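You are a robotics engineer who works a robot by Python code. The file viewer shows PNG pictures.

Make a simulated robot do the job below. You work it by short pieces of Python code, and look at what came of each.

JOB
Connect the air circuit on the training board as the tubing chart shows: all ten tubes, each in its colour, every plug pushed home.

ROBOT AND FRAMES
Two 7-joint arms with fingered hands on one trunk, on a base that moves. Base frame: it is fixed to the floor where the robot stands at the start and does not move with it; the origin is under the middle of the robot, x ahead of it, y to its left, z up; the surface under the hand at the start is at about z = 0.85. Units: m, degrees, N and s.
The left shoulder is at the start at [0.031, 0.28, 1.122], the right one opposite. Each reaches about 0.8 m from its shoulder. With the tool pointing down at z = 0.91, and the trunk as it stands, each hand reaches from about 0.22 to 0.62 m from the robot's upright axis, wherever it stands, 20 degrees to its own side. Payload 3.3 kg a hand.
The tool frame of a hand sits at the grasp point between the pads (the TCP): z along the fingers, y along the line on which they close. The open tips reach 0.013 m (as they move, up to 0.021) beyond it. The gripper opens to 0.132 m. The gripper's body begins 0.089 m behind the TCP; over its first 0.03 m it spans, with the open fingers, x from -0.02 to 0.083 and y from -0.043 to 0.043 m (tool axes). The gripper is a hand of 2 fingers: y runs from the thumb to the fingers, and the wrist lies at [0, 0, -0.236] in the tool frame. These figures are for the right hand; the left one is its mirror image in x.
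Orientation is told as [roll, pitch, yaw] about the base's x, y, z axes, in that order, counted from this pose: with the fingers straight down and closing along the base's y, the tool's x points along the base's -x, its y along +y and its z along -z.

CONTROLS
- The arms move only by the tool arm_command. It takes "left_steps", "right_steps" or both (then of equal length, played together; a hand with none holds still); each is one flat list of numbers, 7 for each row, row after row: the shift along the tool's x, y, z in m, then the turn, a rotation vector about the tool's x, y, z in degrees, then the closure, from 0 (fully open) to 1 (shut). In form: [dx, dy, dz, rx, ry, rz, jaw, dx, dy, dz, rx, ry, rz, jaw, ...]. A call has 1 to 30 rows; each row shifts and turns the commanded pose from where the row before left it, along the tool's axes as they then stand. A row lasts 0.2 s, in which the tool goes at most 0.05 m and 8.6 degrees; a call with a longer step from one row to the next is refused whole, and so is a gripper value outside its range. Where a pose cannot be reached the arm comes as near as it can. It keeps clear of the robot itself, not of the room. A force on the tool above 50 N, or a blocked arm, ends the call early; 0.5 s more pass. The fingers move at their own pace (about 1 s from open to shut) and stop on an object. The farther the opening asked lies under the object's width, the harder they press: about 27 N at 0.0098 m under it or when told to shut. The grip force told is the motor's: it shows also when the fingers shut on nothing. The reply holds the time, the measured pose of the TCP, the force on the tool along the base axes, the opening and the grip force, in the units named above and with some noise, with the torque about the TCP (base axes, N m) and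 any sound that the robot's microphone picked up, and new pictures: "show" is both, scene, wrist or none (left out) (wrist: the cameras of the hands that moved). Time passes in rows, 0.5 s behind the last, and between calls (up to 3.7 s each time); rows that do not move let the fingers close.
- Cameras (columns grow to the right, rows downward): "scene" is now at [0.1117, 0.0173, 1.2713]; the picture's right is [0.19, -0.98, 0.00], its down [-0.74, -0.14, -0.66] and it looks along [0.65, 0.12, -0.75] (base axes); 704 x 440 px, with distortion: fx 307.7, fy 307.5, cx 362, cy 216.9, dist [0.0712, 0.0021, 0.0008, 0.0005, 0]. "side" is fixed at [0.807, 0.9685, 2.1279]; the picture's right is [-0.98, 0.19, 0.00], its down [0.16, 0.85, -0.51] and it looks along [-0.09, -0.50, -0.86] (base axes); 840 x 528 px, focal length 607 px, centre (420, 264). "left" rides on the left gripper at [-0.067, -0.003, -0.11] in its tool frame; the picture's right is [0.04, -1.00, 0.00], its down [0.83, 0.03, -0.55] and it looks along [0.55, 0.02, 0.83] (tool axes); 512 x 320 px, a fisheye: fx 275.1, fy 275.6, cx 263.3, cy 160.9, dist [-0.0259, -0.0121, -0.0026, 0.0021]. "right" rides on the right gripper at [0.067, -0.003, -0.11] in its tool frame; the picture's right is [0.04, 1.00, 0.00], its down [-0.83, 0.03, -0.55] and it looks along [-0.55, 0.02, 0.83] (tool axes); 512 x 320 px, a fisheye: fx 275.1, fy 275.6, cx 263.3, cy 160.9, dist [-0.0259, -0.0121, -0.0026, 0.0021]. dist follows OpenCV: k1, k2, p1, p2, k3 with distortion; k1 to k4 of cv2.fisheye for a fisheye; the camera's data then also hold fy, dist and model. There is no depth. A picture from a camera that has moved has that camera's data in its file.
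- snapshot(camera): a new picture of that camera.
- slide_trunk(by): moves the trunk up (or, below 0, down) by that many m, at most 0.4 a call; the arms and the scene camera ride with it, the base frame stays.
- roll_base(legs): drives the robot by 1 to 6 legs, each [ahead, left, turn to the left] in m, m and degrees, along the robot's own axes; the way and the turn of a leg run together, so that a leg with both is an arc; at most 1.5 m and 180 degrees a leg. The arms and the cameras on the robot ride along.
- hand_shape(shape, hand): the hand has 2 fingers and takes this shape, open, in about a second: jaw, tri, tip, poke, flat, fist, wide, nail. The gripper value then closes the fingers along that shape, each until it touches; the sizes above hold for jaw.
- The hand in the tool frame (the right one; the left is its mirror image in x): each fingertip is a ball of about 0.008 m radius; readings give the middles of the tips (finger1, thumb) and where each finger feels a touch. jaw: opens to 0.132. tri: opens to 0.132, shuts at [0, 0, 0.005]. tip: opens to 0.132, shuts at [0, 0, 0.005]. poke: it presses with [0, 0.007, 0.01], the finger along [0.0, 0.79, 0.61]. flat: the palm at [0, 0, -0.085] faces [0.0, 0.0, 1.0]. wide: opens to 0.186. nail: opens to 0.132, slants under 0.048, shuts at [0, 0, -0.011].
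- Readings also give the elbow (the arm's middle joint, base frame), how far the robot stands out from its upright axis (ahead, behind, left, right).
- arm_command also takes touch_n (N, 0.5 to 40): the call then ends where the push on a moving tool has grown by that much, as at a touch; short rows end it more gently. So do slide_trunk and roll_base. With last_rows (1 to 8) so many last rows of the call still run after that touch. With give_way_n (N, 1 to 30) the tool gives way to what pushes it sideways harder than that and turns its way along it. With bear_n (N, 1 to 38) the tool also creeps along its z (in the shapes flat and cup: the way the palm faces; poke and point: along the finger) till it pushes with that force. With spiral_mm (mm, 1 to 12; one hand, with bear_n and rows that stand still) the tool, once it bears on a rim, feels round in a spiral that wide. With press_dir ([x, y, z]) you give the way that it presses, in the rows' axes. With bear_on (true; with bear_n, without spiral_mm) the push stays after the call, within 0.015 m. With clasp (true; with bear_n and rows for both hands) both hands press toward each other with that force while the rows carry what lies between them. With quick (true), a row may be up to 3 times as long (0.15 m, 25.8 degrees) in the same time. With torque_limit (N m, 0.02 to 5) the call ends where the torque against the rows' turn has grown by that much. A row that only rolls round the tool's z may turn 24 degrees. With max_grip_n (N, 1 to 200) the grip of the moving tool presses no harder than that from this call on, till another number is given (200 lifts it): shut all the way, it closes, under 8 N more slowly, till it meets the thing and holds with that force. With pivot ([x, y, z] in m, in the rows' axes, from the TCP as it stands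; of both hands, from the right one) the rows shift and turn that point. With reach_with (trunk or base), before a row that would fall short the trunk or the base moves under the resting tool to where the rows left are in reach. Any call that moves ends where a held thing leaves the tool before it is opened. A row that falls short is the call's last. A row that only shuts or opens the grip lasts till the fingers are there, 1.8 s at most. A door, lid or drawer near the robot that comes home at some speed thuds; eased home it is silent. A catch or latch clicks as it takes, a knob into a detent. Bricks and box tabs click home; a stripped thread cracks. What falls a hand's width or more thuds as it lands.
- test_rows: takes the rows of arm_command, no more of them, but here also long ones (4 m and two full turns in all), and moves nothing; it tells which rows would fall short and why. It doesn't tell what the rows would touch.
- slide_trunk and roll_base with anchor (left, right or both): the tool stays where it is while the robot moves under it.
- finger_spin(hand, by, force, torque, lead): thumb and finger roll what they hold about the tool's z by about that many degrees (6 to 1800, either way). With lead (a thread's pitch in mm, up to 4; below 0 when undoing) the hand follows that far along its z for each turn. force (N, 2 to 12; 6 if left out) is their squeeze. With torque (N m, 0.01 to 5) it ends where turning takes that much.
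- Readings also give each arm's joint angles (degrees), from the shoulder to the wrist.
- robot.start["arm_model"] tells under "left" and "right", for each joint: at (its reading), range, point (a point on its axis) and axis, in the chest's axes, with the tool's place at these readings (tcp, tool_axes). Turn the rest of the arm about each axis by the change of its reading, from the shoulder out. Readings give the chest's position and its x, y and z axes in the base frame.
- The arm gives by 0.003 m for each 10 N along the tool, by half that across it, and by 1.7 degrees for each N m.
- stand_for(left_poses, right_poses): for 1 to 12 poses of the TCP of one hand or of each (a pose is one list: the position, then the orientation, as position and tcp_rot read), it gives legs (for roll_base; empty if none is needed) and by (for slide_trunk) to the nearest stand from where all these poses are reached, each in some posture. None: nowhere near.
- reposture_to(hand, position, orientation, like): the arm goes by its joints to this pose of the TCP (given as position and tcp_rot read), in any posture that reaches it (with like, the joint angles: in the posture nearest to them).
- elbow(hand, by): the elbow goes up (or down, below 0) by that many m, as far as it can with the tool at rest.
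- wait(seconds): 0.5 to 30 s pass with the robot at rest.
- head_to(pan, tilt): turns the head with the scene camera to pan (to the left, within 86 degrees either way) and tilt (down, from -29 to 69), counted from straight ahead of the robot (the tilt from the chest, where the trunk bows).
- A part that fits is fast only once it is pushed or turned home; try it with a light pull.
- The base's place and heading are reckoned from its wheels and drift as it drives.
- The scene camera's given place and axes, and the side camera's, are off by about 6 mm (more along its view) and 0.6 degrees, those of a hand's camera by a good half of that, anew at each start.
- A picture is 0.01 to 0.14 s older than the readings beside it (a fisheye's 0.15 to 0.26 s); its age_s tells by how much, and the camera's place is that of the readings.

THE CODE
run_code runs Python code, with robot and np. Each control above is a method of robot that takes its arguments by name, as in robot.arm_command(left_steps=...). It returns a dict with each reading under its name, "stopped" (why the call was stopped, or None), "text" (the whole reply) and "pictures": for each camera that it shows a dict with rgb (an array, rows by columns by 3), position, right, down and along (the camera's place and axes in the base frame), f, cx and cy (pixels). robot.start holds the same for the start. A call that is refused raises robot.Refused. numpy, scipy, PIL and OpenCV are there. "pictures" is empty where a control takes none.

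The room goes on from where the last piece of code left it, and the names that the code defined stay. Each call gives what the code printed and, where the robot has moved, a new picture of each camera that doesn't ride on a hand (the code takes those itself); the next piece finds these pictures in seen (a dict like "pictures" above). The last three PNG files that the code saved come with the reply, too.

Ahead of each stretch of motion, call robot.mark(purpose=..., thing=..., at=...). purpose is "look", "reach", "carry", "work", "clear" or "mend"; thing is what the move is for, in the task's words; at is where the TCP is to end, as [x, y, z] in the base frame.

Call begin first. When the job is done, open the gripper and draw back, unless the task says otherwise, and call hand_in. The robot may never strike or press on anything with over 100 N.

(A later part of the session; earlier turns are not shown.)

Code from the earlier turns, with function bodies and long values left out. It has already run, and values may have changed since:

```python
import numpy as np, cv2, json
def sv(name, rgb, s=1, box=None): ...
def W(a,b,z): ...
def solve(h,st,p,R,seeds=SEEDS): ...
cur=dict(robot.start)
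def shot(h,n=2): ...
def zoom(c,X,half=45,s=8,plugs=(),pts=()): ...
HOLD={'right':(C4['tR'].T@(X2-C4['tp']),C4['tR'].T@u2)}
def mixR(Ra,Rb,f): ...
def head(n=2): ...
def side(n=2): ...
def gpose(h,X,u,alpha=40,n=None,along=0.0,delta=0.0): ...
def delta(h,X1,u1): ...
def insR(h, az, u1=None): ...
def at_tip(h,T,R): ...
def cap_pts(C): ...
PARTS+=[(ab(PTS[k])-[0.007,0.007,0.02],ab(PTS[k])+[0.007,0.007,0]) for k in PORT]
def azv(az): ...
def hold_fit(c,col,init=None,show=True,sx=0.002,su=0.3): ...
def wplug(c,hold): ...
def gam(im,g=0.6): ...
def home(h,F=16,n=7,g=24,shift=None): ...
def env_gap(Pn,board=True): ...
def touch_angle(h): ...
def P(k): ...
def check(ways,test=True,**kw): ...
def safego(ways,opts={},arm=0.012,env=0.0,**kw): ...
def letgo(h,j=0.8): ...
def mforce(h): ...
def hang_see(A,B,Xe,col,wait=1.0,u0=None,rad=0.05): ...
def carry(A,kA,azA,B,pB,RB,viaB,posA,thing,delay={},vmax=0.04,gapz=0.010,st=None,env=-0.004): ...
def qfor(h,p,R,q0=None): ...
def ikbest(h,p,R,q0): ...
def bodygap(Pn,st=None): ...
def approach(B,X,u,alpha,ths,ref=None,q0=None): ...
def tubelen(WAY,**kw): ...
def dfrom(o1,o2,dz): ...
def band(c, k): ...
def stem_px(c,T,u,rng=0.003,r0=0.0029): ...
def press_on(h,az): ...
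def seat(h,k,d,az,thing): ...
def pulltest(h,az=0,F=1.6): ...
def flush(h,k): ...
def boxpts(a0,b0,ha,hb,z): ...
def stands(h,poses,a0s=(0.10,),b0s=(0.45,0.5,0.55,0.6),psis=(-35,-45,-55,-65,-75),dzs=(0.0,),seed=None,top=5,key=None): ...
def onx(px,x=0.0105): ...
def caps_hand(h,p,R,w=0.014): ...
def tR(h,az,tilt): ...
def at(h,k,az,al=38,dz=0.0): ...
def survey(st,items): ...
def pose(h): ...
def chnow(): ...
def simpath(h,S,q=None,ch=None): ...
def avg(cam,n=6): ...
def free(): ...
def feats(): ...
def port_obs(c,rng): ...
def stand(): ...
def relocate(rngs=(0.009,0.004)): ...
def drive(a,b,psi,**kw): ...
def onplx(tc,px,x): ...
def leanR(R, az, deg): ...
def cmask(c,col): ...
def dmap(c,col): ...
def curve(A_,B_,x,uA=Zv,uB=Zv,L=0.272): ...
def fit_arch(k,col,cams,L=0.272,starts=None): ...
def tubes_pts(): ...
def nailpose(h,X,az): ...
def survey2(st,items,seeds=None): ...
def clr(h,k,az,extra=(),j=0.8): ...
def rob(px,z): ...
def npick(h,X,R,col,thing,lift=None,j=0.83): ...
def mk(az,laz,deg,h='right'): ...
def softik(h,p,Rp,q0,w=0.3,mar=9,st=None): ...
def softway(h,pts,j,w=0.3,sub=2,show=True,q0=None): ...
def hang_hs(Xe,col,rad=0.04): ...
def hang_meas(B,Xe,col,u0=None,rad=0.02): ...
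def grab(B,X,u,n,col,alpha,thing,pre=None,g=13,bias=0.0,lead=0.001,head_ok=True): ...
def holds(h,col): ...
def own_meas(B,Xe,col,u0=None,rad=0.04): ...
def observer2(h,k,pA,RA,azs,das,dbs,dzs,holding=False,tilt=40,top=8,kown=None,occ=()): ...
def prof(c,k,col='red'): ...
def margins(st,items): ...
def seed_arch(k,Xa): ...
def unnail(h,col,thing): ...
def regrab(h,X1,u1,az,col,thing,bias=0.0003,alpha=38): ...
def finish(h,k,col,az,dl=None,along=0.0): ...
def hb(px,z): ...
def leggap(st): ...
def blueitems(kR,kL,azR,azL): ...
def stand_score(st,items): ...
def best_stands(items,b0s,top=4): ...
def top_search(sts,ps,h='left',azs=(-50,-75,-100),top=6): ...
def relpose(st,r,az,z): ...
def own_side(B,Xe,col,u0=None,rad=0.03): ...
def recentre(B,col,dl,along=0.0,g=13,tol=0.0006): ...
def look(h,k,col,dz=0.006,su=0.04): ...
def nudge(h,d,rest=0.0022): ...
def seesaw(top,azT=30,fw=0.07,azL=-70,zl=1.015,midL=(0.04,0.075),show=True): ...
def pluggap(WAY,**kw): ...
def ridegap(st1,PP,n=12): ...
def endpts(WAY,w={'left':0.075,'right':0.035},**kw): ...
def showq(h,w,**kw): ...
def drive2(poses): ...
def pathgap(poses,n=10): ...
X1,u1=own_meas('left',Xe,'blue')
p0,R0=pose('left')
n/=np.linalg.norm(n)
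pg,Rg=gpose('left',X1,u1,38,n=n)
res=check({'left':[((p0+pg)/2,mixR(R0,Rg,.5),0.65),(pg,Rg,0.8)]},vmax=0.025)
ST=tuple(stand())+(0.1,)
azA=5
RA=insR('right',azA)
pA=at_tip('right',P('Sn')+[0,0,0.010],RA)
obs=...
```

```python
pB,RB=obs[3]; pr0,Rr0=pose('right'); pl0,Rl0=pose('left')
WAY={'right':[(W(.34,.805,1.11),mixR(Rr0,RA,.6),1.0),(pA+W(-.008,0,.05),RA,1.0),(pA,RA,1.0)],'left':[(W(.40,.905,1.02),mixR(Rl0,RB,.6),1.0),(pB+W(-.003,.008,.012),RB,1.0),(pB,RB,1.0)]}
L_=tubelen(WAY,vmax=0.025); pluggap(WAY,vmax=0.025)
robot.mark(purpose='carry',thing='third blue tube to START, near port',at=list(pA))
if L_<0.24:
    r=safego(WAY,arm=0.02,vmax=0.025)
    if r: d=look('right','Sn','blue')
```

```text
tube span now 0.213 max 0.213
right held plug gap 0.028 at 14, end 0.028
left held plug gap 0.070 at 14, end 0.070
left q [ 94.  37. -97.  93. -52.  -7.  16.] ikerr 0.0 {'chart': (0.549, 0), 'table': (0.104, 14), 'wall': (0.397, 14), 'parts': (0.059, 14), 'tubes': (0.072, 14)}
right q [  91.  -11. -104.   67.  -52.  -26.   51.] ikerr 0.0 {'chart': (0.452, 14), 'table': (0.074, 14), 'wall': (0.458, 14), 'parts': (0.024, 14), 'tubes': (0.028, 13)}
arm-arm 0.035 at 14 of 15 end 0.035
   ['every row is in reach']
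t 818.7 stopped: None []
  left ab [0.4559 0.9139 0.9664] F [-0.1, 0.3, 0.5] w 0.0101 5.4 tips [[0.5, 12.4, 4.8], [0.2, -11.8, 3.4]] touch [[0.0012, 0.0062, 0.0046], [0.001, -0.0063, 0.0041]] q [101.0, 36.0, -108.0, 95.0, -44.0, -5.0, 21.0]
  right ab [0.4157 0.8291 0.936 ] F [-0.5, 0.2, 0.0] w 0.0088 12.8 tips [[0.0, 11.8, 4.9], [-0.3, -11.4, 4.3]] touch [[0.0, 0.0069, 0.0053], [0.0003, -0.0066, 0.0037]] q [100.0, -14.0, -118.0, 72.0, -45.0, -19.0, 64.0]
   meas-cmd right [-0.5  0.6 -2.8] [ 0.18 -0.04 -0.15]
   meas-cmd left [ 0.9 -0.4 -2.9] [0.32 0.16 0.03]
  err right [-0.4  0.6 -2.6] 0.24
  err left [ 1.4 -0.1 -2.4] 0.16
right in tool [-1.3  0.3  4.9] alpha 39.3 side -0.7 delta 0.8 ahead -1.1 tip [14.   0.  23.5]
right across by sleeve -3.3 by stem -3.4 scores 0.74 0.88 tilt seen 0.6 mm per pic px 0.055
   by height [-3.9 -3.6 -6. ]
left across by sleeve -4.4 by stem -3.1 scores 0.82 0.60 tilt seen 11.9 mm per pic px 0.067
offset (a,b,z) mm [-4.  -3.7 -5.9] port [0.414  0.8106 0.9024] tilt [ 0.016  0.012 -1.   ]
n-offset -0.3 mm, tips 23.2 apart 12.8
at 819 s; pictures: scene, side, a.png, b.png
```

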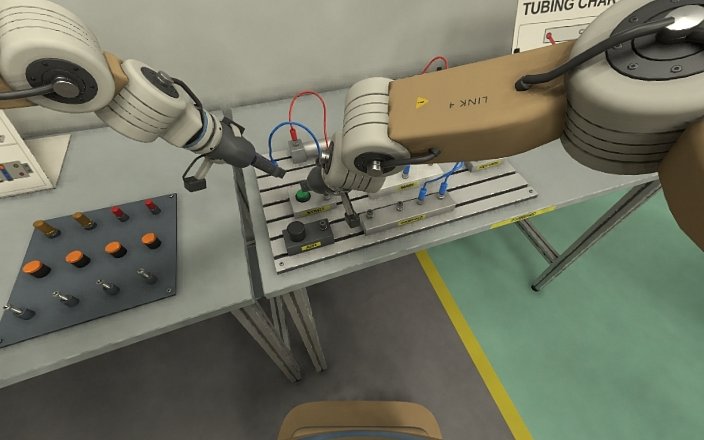

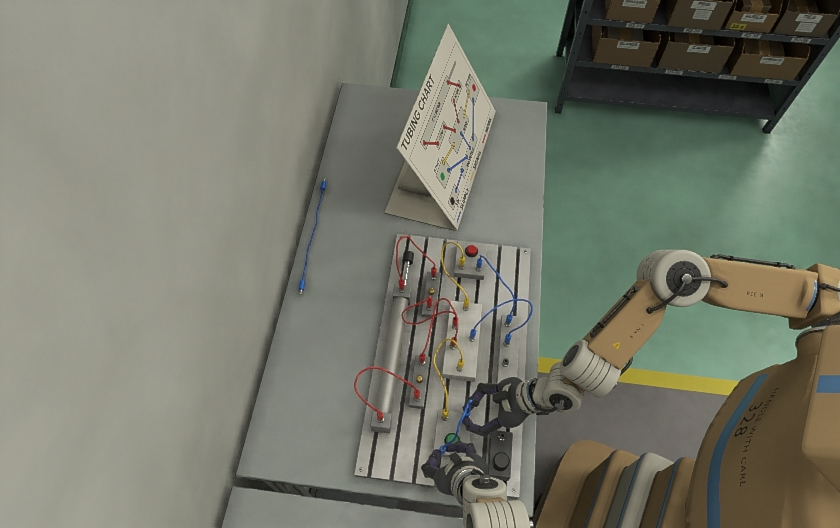

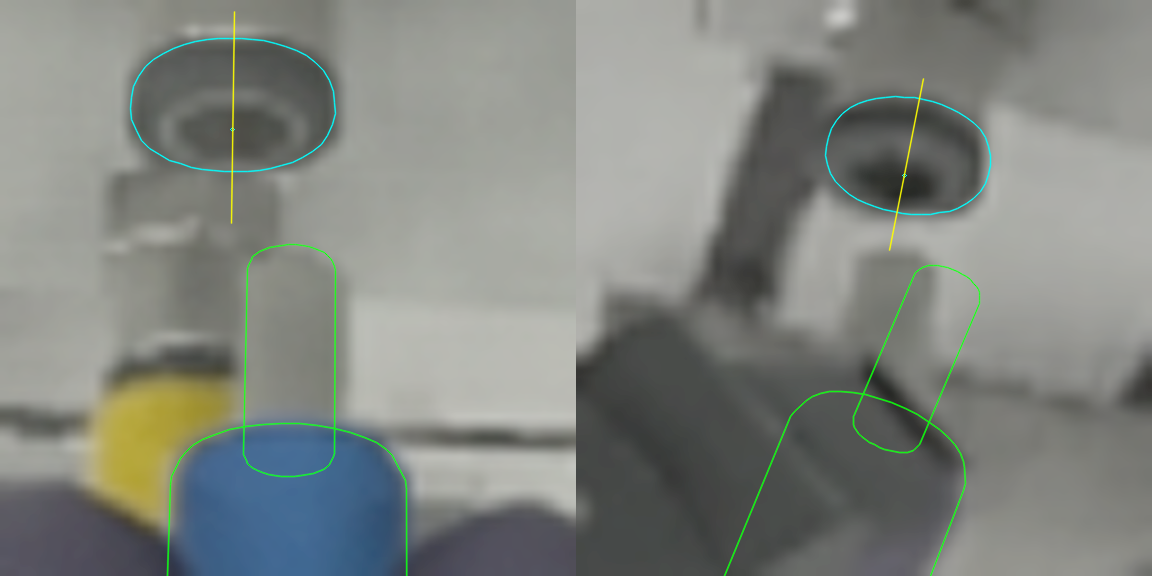

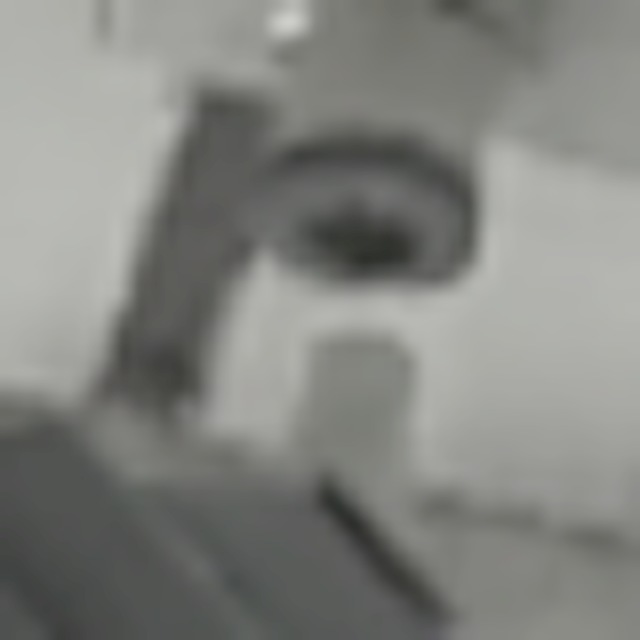

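```python
nudge('right',dfrom(-3.2,-0.8,-7.5),rest=0.003); d=look('right','Sn','blue'); print('left',touch_angle('left'),cur['left_finger_force'])
```

```text
right in tool [-1.7  0.4  5.3] alpha 39.4 side -0.8 delta 1.3 ahead -1.0 tip [13.6  0.1 23.9]
right across by sleeve -1.2 by stem -1.3 scores 0.81 0.84 tilt seen 0.5 mm per pic px 0.055
   by height [-1.2 -1.4 -3.6]
left across by sleeve -3.5 by stem -5.0 scores 0.83 0.67 tilt seen 12.9 mm per pic px 0.068
offset (a,b,z) mm [-4.1 -1.7 -2. ] port [0.4129 0.8098 0.904 ] tilt [ 0.015  0.011 -1.   ]
n-offset 0.2 mm, tips 23.2 apart 13.0
left n-offset 0.8 mm, tips 25.2 apart 5.7
at 820 s; pictures: scene, side, a.png, b.png
```

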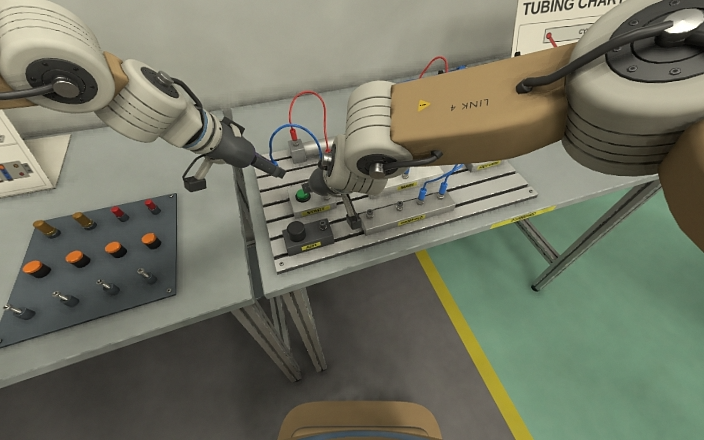

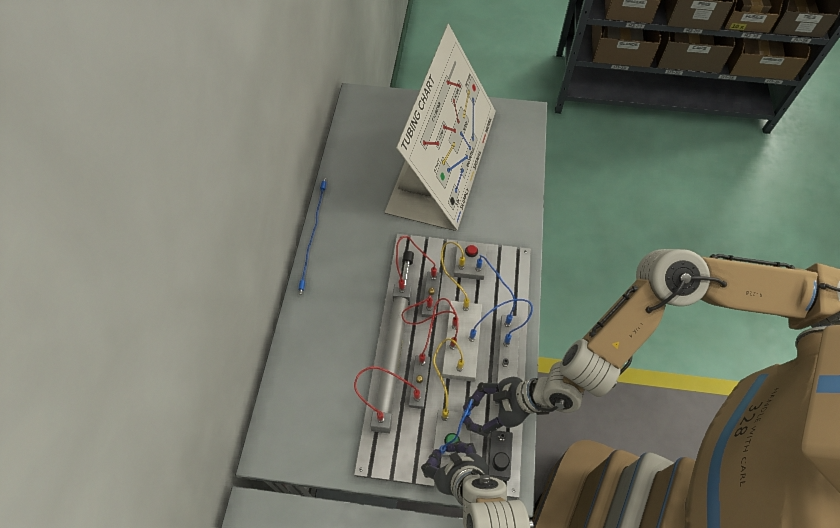

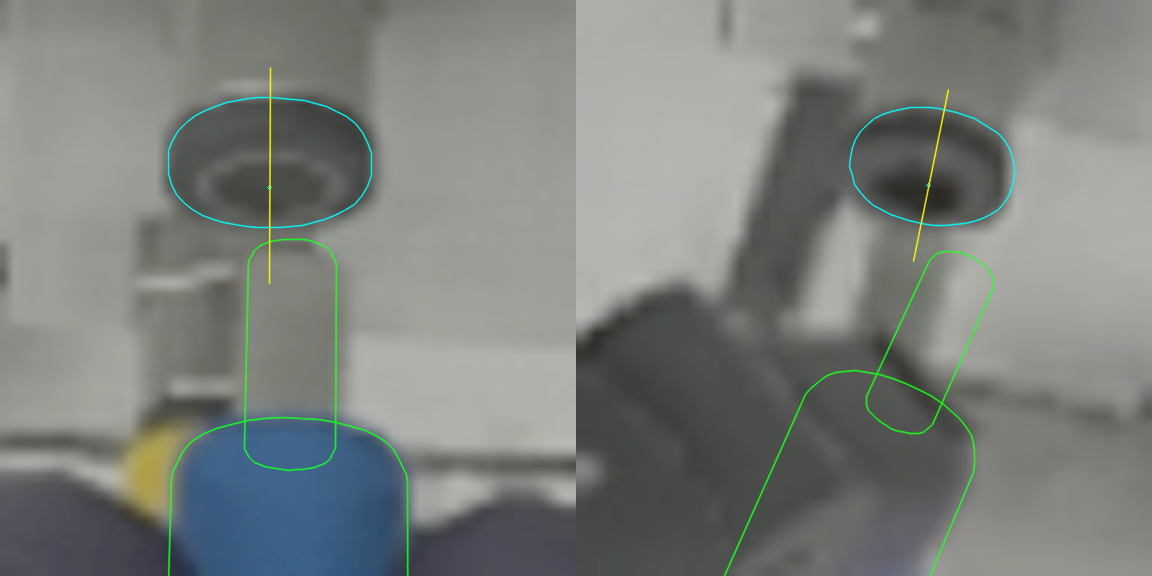

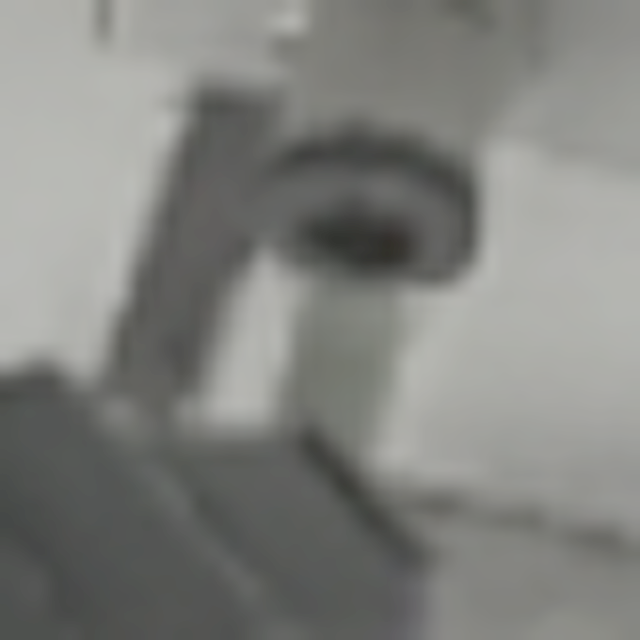

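```python
ok=seat('right','Sn',dfrom(-1.2,-0.3,-4.0),azA,'third blue tube into START, near port')
print(ok, touch_angle('right'), cur['right_finger_force'],'left',touch_angle('left'),cur['left_finger_force'])
c=shot('right',6); prof(c,'Sn','blue'); sv('a.png',gam(zoom(c,P('Sn')+[0,0,0.002],24,12),0.55))
```

```text
t 822.6 stopped: stopped in row 9 (right hand): the force on the tool changed by as much as was asked; the commanded pose now lies on the row's line, as far along as the tool got []
  right ab [0.414  0.8246 0.9236] F [-0.3, 0.2, -3.0] w 0.0085 13.7 tips [[0.0, 11.8, 4.9], [-0.3, -11.4, 4.3]] touch [[0.0002, 0.0072, 0.0048], [-0.001, -0.0058, 0.0051]] q [96.0, -12.0, -116.0, 71.0, -45.0, -22.0, 60.0]
depth 6.4
t 824.7 stopped: None []
  right ab [0.4153 0.8248 0.9184] F [0.8, 0.3, 16.8] w 0.0095 26.0 tips [[-0.2, 11.9, 4.4], [0.1, -9.6, 2.5]] touch [[-0.0002, 0.0069, 0.0053], [-0.0011, -0.0063, 0.0033]] q [95.0, -12.0, -117.0, 70.0, -44.0, -23.0, 60.0]
sank 6.1
t 826.4 stopped: None []
  right ab [0.415  0.8249 0.9182] F [3.2, -1.6, 17.0] w 0.0095 25.7 tips [[-0.2, 11.9, 4.4], [0.1, -9.6, 2.5]] touch [[0.0003, 0.0058, 0.0045], [-0.0012, -0.0063, 0.0041]] q [95.0, -12.0, -117.0, 71.0, -44.0, -23.0, 60.0]
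sank -0.0
snap False
False n-offset 0.9 mm, tips 21.5 apart 25.7 left n-offset 0.7 mm, tips 24.0 apart 5.6
right Sn band mm 0.9 el -22 dist 0.133
at 826 s; pictures: scene, side, a.png
```

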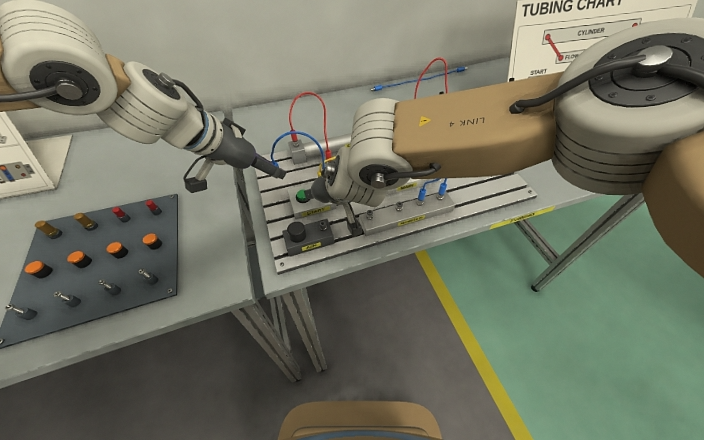

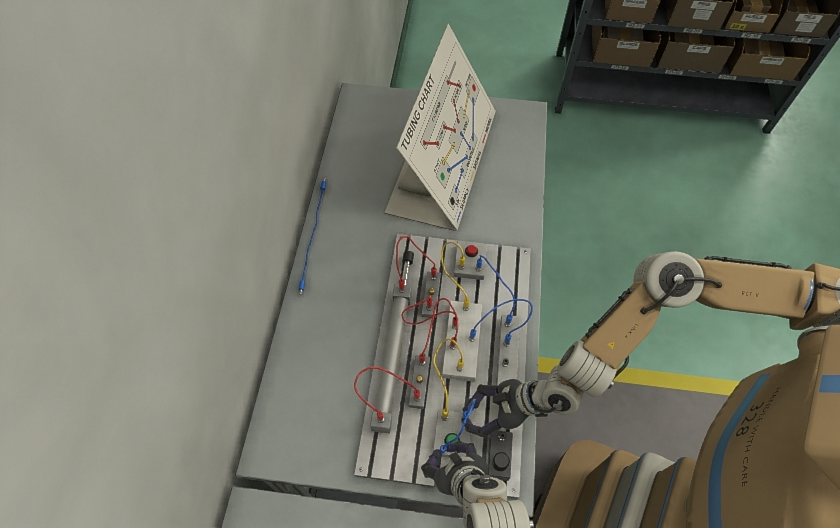

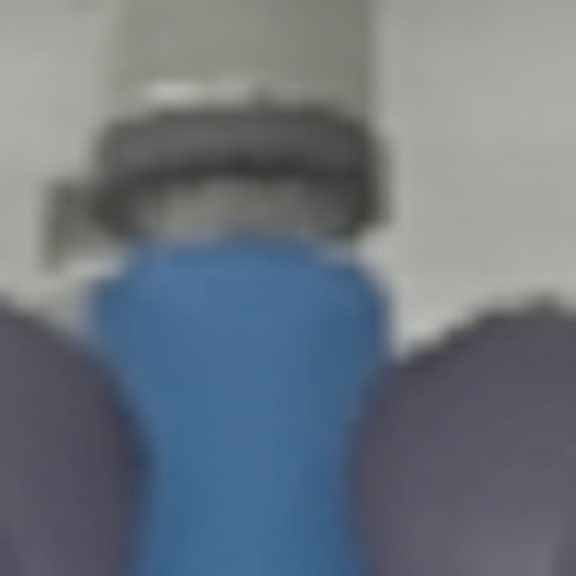

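```python
Fs=np.r_[cur['right_contact_force'][:2],0]
ok=home('right',21,6,30,0.0004*Fs); print('snap',ok,touch_angle('right'))
c=shot('right',6); prof(c,'Sn','blue'); sv('a.png',np.hstack([gam(zoom(c,P('Sn')+[0,0,0.002],24,12),0.55),gam(zoom(shot('left',4),P('Sn')+[0,0,0.008],24,12),0.55)]))
```

```text
t 827.8 stopped: None ['heard: snap']
  right ab [0.4158 0.8245 0.9127] F [0.4, -0.4, 19.9] w 0.0099 27.0 tips [[-0.2, 11.9, 4.4], [0.1, -9.6, 2.5]] touch [[-0.0001, 0.0067, 0.0047], [-0.0004, -0.0057, 0.0039]] q [94.0, -12.0, -117.0, 70.0, -43.0, -23.0, 60.0]
sank 4.1
snap True n-offset 0.7 mm, tips 21.5 apart
right Sn band mm 1.9 el -21 dist 0.129
at 828 s; pictures: scene, side, a.png
```

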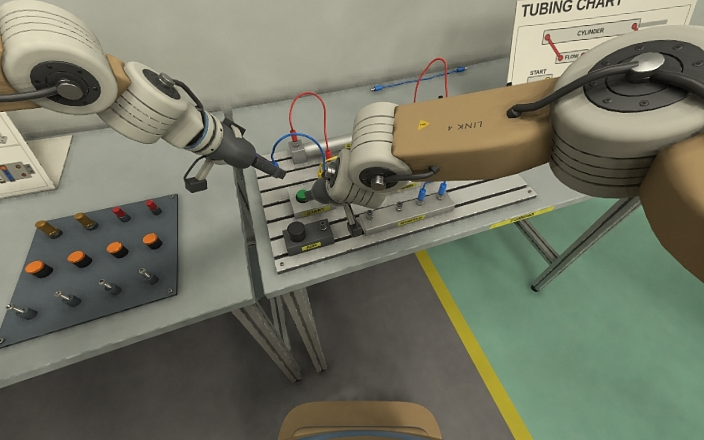

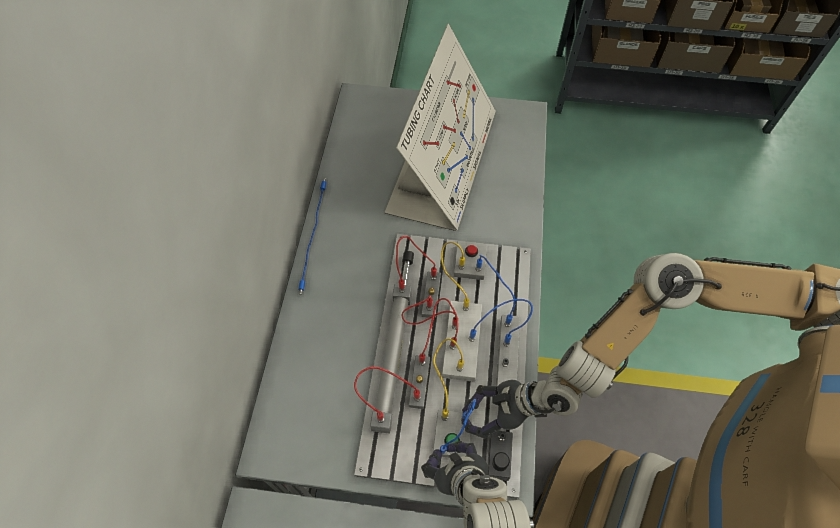

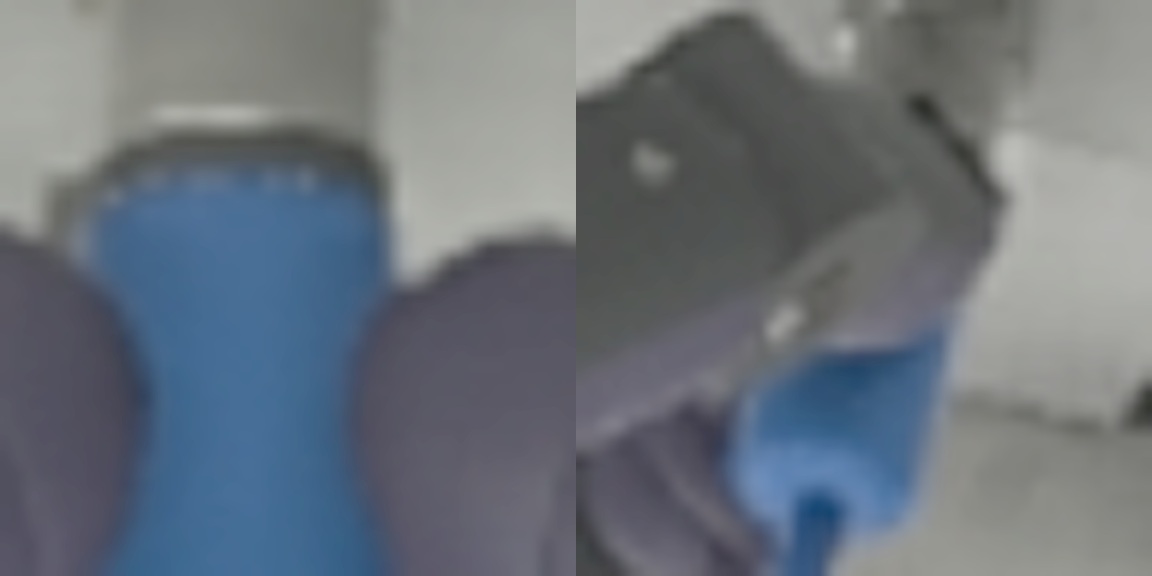

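```python
ok=pulltest('right',azA); c=shot('right',6); prof(c,'Sn','blue'); im1=gam(zoom(c,P('Sn')+[0,0,0.002],24,10),0.55)
im,C=holds('left','blue'); print(delta('left',*HOLD['left'])); sv('a.png',np.hstack([im1,im]))
azB=-72; RL=insR('left',azB); pL=at_tip('left',P('M2')+[0,0,0.010],RL); print(env_gap(cap_pts(caps_hand('left',pL-[0,0,.022],RL,0.022))))
obs=observer2('right','M2',pL,RL,[5,15,25],[-0.10,-0.085,-0.07],[-0.04,-0.025,-0.01],[0.02,0.035])
```

```text
pull from 0.8 end [2.9, -2.1, -1.5] stopped stopped in row 4 ( rose 1.1
HOLDS
right Sn band mm 1.9 el -22 dist 0.13
left in tool [ 2.5 -0.6  5.8] alpha 32.3 side -2.2 delta 2.5 ahead -0.8 tip [-10.4  -1.5  26.2]
n-offset 0.5 mm, tips 24.0 apart 5.9
(np.float64(2.4), np.float64(-0.1))
{'chart': 0.37596927935308905, 'table': 0.05047016487251638, 'wall': 0.4954708948735074, 'parts': 0.006828143750997726, 'tubes': 0.030884738413738302}
0 (25, -0.07, -0.025, 0.02) [0.025, 0.031, 0.037] {'clear': 0.005, 'dist': 0.208, 'az': 24.0, 'el': -19.0, 'off': 6.0} sep 96 m 27
1 (25, -0.07, -0.04, 0.02) [0.031, 0.035, 0.035] {'clear': 0.008, 'dist': 0.214, 'az': 28.0, 'el': -19.0, 'off': 6.0} sep 100 m 28
2 (25, -0.07, -0.04, 0.035) [0.025, 0.026, 0.035] {'clear': 0.008, 'dist': 0.219, 'az': 28.0, 'el': -22.0, 'off': 8.0} sep 100 m 27
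3 (5, -0.085, -0.01, 0.02) [0.03, 0.057, 0.04] {'clear': 0.011, 'dist': 0.219, 'az': 7.0, 'el': -18.0, 'off': 5.0} sep 79 m 20
4 (15, -0.085, -0.025, 0.02) [0.034, 0.05, 0.039] {'clear': 0.011, 'dist': 0.221, 'az': 16.0, 'el': -18.0, 'off': 5.0} sep 88 m 21
5 (15, -0.085, -0.025, 0.035) [0.025, 0.043, 0.039] {'clear': 0.011, 'dist': 0.227, 'az': 16.0, 'el': -22.0, 'off': 7.0} sep 88 m 19
6 (25, -0.085, -0.04, 0.02) [0.042, 0.047, 0.036] {'clear': 0.01, 'dist': 0.227, 'az': 26.0, 'el': -18.0, 'off': 5.0} sep 98 m 24
7 (25, -0.085, -0.04, 0.035) [0.035, 0.038, 0.036] {'clear': 0.01, 'dist': 0.231, 'az': 26.0, 'el': -21.0, 'off': 7.0} sep 98 m 23
at 830 s; pictures: scene, side, a.png
```

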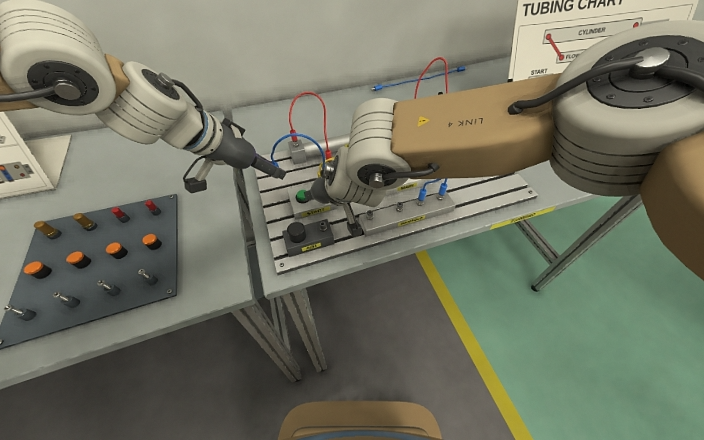

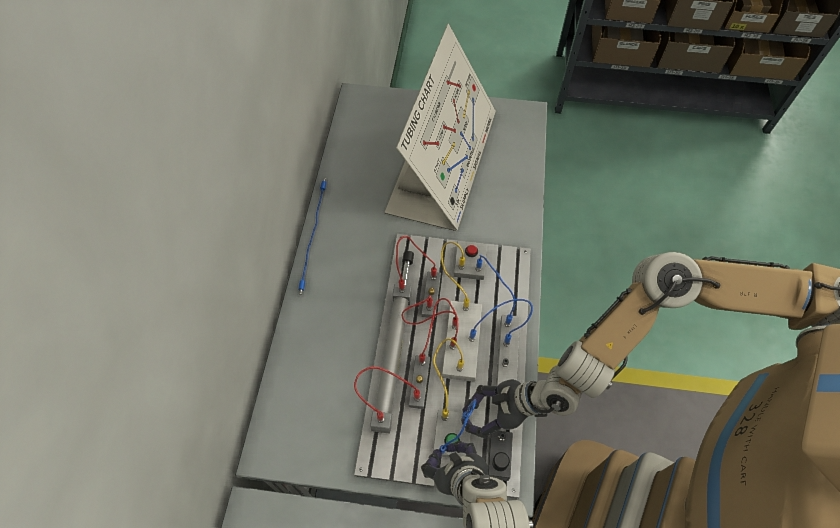

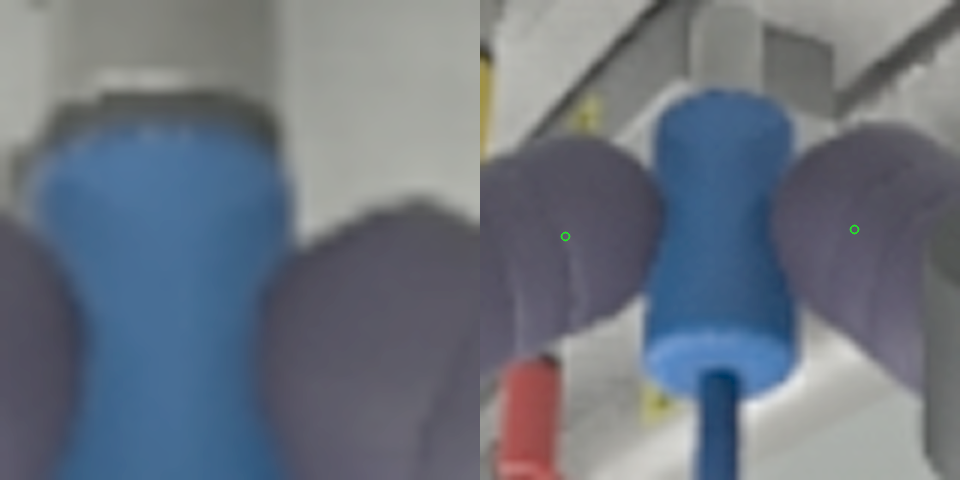

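```python
C=shot('left',4); X1,u1,tc=hold_fit(C,'blue',su=0.3,sx=0.004); HOLD['left']=(X1,u1)
Xw,uw=wplug(C,HOLD['left']); H=head(3); Cr=shot('right',2)
sv('a.png',np.hstack([gam(zoom(tc,X1,40,6,[(X1,u1)],C['tips'])),zoom(H,Xw,20,12,[(Xw,uw)])]))
azB=-60; RL=insR('left',azB); pL=at_tip('left',P('M2')+[0,0,0.010],RL); print(env_gap(cap_pts(caps_hand('left',pL-[0,0,.022],RL,0.022))))
obs=observer2('right','M2',pL,RL,[15,25,35],[-0.10,-0.085,-0.07],[-0.055,-0.04,-0.025,-0.01],[0.02,0.035])
```

```text
left in tool [ 2.  -0.6  5.1] alpha 30.0 side -2.0 delta 1.7 ahead -1.1 tip [-10.   -1.5  25.9]
{'chart': 0.37046378171598576, 'table': 0.05021237430005016, 'wall': 0.5044364105018639, 'parts': 0.006087585255321376, 'tubes': 0.025354539472105746}
0 (25, -0.07, -0.04, 0.02) [0.027, 0.035, 0.035] {'clear': 0.008, 'dist': 0.214, 'az': 28.0, 'el': -19.0, 'off': 6.0} sep 88 m 28
1 (35, -0.07, -0.04, 0.02) [0.03, 0.027, 0.033] {'clear': 0.006, 'dist': 0.214, 'az': 34.0, 'el': -19.0, 'off': 6.0} sep 94 m 33
2 (35, -0.07, -0.055, 0.02) [0.037, 0.033, 0.031] {'clear': 0.009, 'dist': 0.222, 'az': 37.0, 'el': -18.0, 'off': 5.0} sep 97 m 34
3 (15, -0.085, -0.025, 0.02) [0.033, 0.05, 0.039] {'clear': 0.011, 'dist': 0.221, 'az': 16.0, 'el': -18.0, 'off': 5.0} sep 76 m 21
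4 (25, -0.085, -0.04, 0.02) [0.038, 0.047, 0.036] {'clear': 0.01, 'dist': 0.227, 'az': 26.0, 'el': -18.0, 'off': 5.0} sep 86 m 24
5 (35, -0.07, -0.055, 0.035) [0.03, 0.025, 0.031] {'clear': 0.009, 'dist': 0.227, 'az': 37.0, 'el': -22.0, 'off': 7.0} sep 97 m 33
6 (25, -0.085, -0.04, 0.035) [0.029, 0.038, 0.036] {'clear': 0.01, 'dist': 0.231, 'az': 26.0, 'el': -21.0, 'off': 7.0} sep 86 m 23
7 (35, -0.085, -0.055, 0.02) [0.047, 0.044, 0.032] {'clear': 0.007, 'dist': 0.233, 'az': 35.0, 'el': -17.0, 'off': 5.0} sep 95 m 30
at 830 s; pictures: a.png
```

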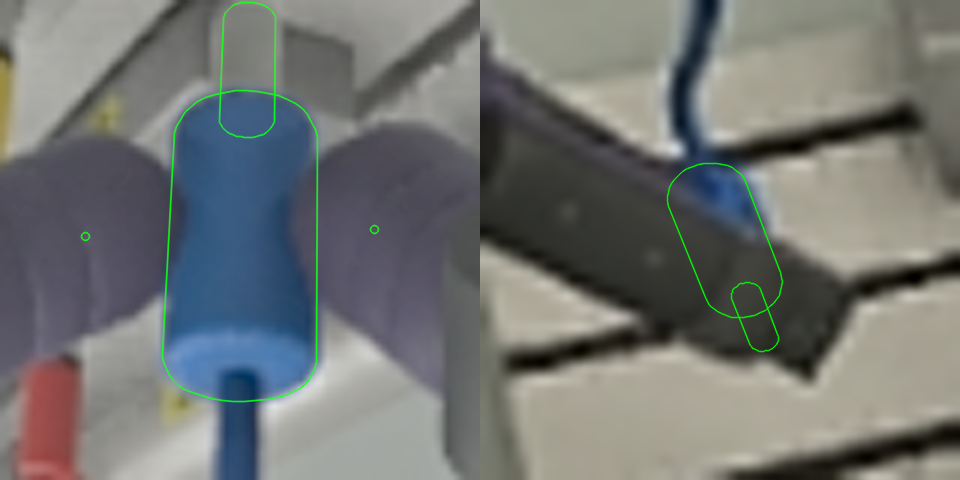

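```python
pO,RO=obs[4]
robot.mark(purpose='clear',thing='third blue tube, START end',at=list(pO))
letgo('right',0.8)
p0,R0=pose('right'); pl0,Rl0=pose('left')
WAY={'right':[(p0-R0[:,2]*0.03+W(0,0,0.005),R0,0.8),(W(.335,.795,.975),R0,0.8),(W(.262,.72,.965),mixR(R0,RO,.7),0.8),(pO,RO,0.8)],
     'left':[(W(.385,.875,1.005),mixR(Rl0,RL,.4),1.0),(W(.345,.78,0.995),RL,1.0),(pL+W(0,.008,0.02),RL,1.0),(pL,RL,1.0)]}
robot.mark(purpose='carry',thing='third blue tube to manifold port 2',at=list(pL))
r=safego(WAY,arm=0.02,delay={'left':6},vmax=0.022)
if r: d=look('left','M2','blue',su=0.1)
```

```text
left q [  92.   -8. -100.   64.  -56.  -11.   36.] ikerr 0.0 {'chart': (0.376, 22), 'table': (0.073, 22), 'wall': (0.395, 0), 'parts': (0.023, 22), 'tubes': (0.029, 22)}
right q [ 80.  47. -89. 119. -48. -25.  15.] ikerr 0.0 {'chart': (0.353, 15), 'table': (0.058, 0), 'wall': (0.463, 0), 'parts': (0.011, 0), 'tubes': (0.035, 0)}
arm-arm 0.039 at 22 of 23 end 0.039
   ['every row is in reach']
t 836.9 stopped: None []
  left ab [0.344  0.6933 0.9387] F [-0.5, 0.2, -0.2] w 0.0094 5.8 tips [[0.5, 12.4, 4.8], [-0.6, -12.0, 3.6]] touch [[0.0008, 0.007, 0.0051], [0.0016, -0.0067, 0.0053]] q [97.0, -10.0, -108.0, 67.0, -51.0, -6.0, 42.0]
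  right ab [0.2616 0.6521 0.9426] F [0.3, -0.3, -1.0] w 0.026 0.1 tips [[-1.0, 21.7, 4.4], [0.3, -22.4, 5.5]] touch None q [100.0, 43.0, -117.0, 121.0, -32.0, -23.0, 21.0]
   meas-cmd right [-1.6 -0.1  3. ] [ 0.11 -0.06  0.22]
   meas-cmd left [-0.8 -4.5 -2.2] [ 0.47 -0.05 -0.22]
  err right [-0.2 -1.1  1.4] 0.09
  err left [-1.7 -4.1  1.2] 0.36
left in tool [ 2.7 -0.4  6.6] alpha 32.3 side -2.8 delta 3.0 ahead -0.3 tip [-10.1  -1.6  26.9]
left across by sleeve 1.0 by stem 1.0 scores 0.59 0.90 tilt seen 0.9 mm per pic px 0.061
   by height [-0.1  2.2 -8.7]
right across by sleeve 7.4 by stem 8.4 scores 0.85 0.58 tilt seen -6.6 mm per pic px 0.066
offset (a,b,z) mm [-2.8  6.9 -4. ] port [0.3383 0.6829 0.9056] tilt [-0.008  0.044 -0.999]
n-offset 1.6 mm, tips 24.4 apart 5.8
at 837 s; pictures: scene, side, a.png, b.png
```

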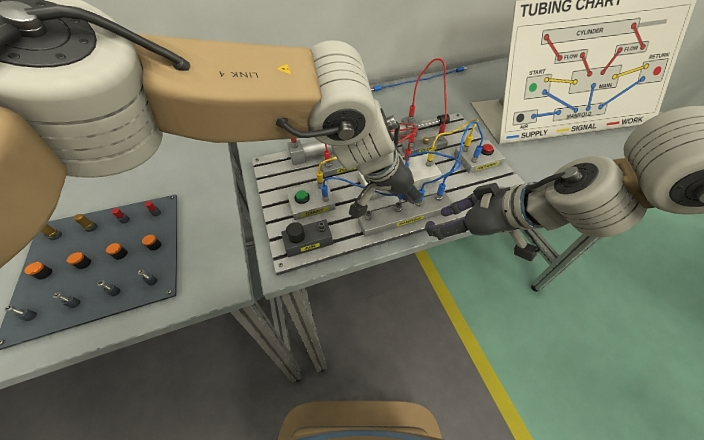

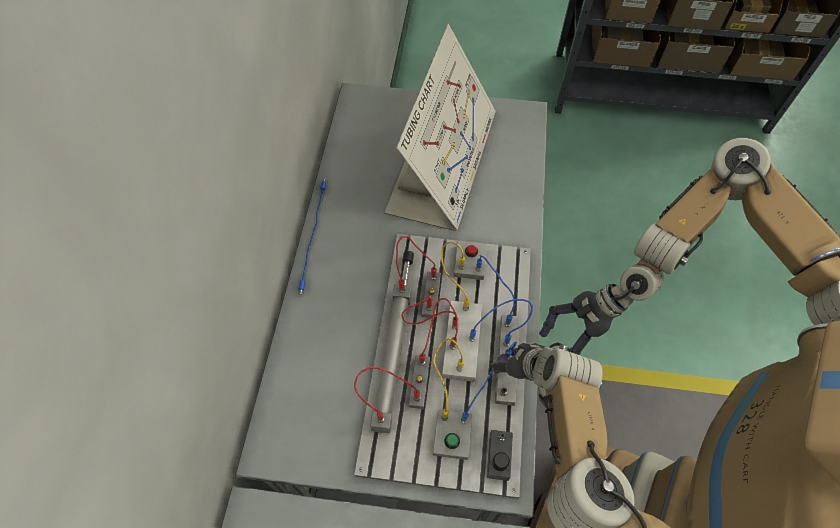

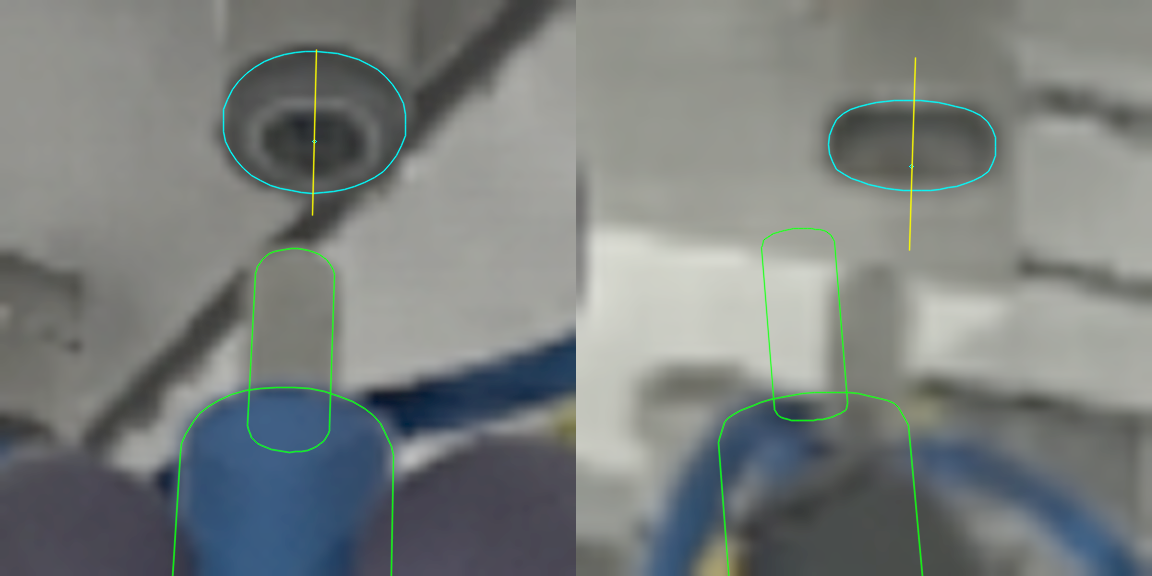

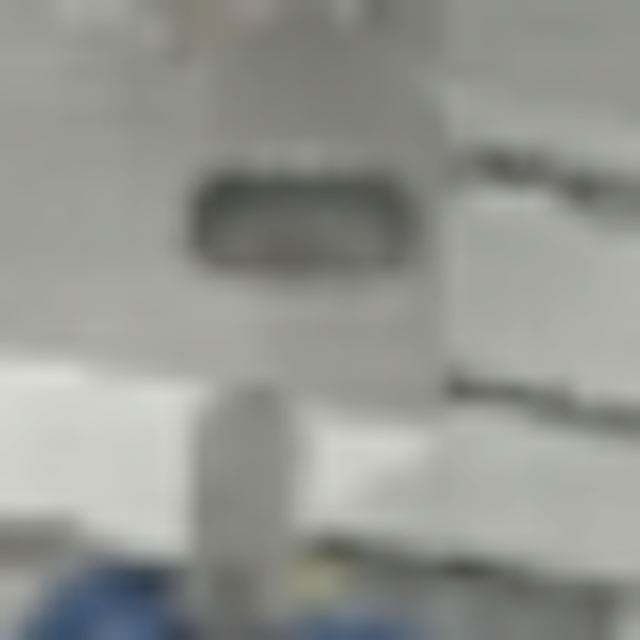

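```python
Cl=shot('left',2); Cr=shot('right',2); H=head(2); S_=side(2)
sv('a.png',np.hstack([gam(cv2.resize(Cl['rgb'],None,fx=1.8,fy=1.8,interpolation=cv2.INTER_CUBIC),0.7),gam(cv2.resize(Cr['rgb'],None,fx=1.8,fy=1.8,interpolation=cv2.INTER_CUBIC),0.7)]))
sv('b.png',np.hstack([zoom(H,W(.38,.73,.93),60,6),zoom(S_,W(.38,.73,.93),60,6)]))
```

```text
at 837 s; pictures: a.png, b.png
```

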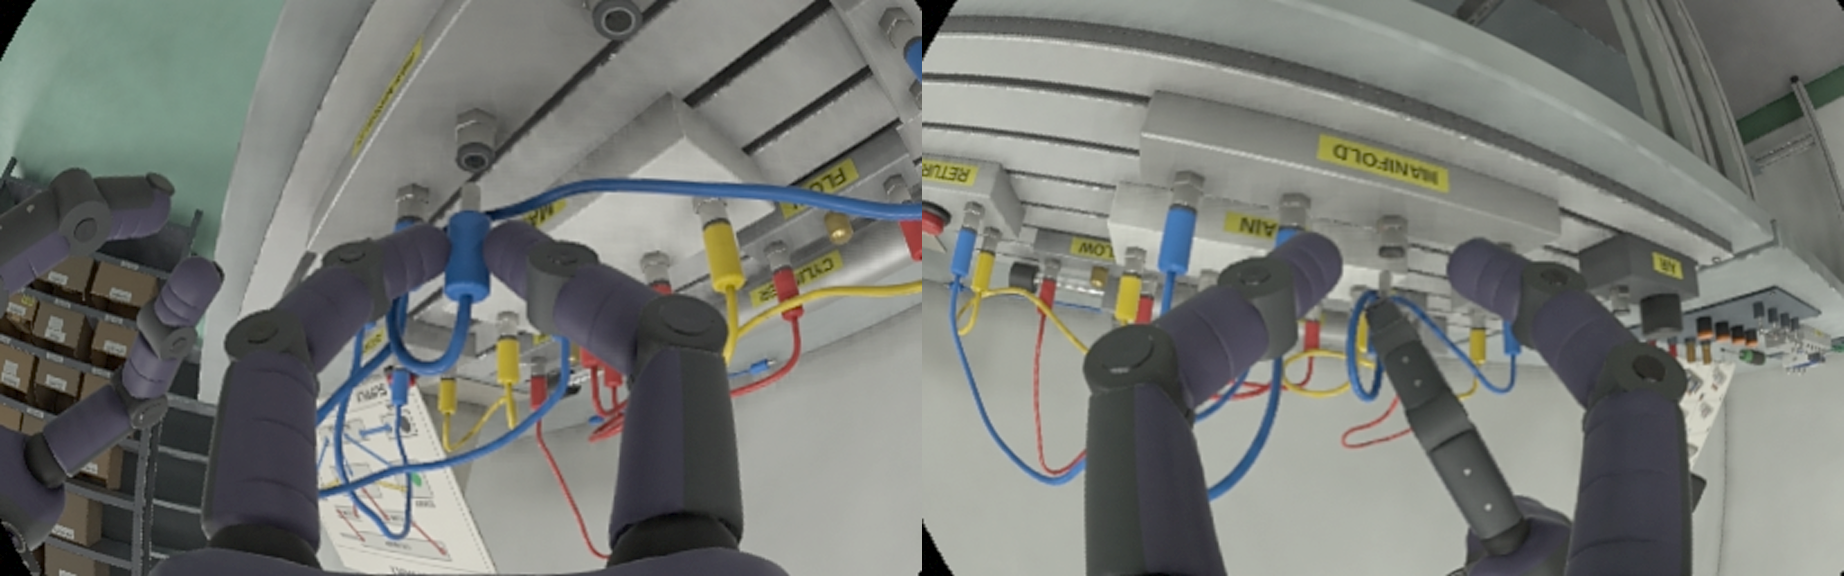

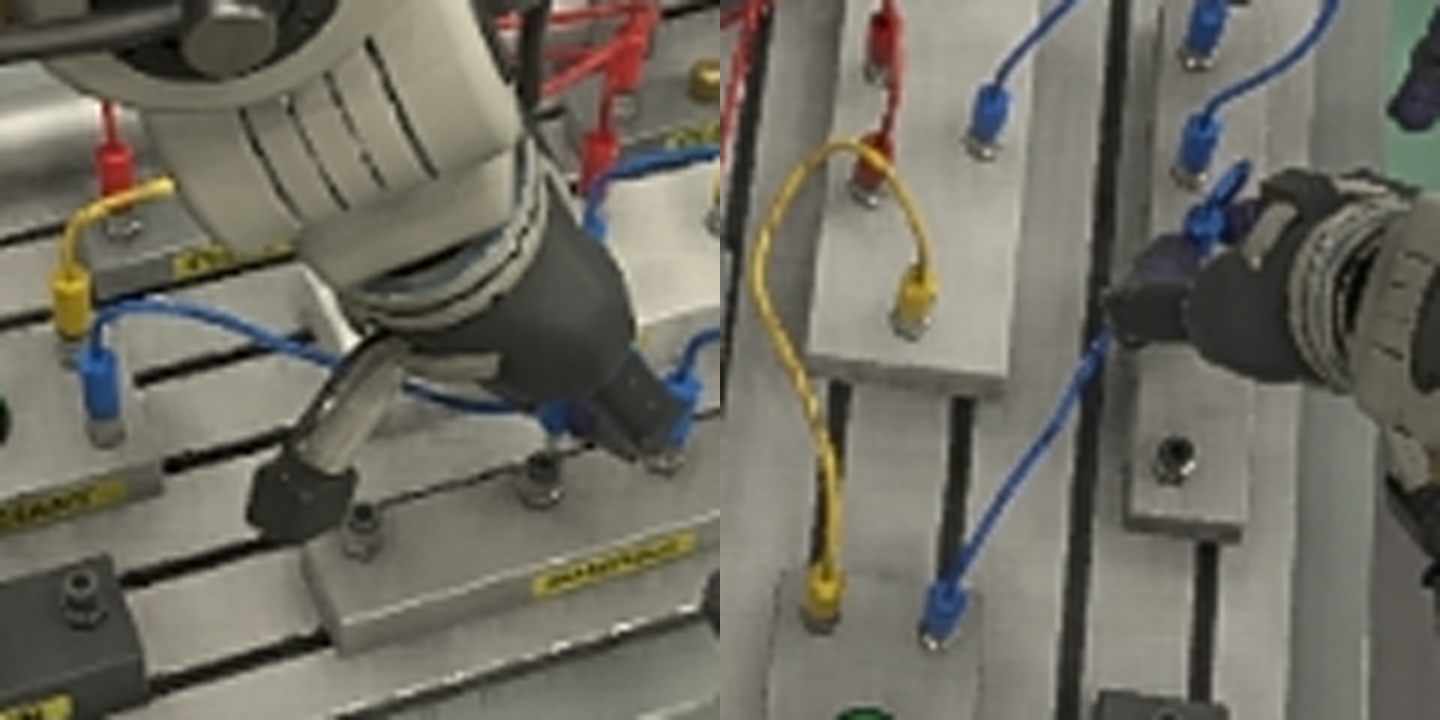

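```python
nudge('left',dfrom(0.9,2.1,-8.0),rest=0.003); d=look('left','M2','blue',su=0.1)
```

```text
left in tool [ 2.6 -0.4  6.4] alpha 32.7 side -2.9 delta 2.8 ahead -0.4 tip [-10.4  -1.7  26.6]
left across by sleeve -1.0 by stem -0.9 scores 0.75 0.84 tilt seen 0.9 mm per pic px 0.061
   by height [ 0.  -2.1 -4.8]
right across by sleeve -1.3 by stem -1.2 scores 0.89 0.87 tilt seen 2.4 mm per pic px 0.067
offset (a,b,z) mm [-0.3 -1.5 -4.2] port [0.3422 0.6808 0.9014] tilt [-0.009  0.05  -0.999]
n-offset 1.2 mm, tips 24.4 apart 5.9
at 838 s; pictures: scene, side, a.png, b.png
```

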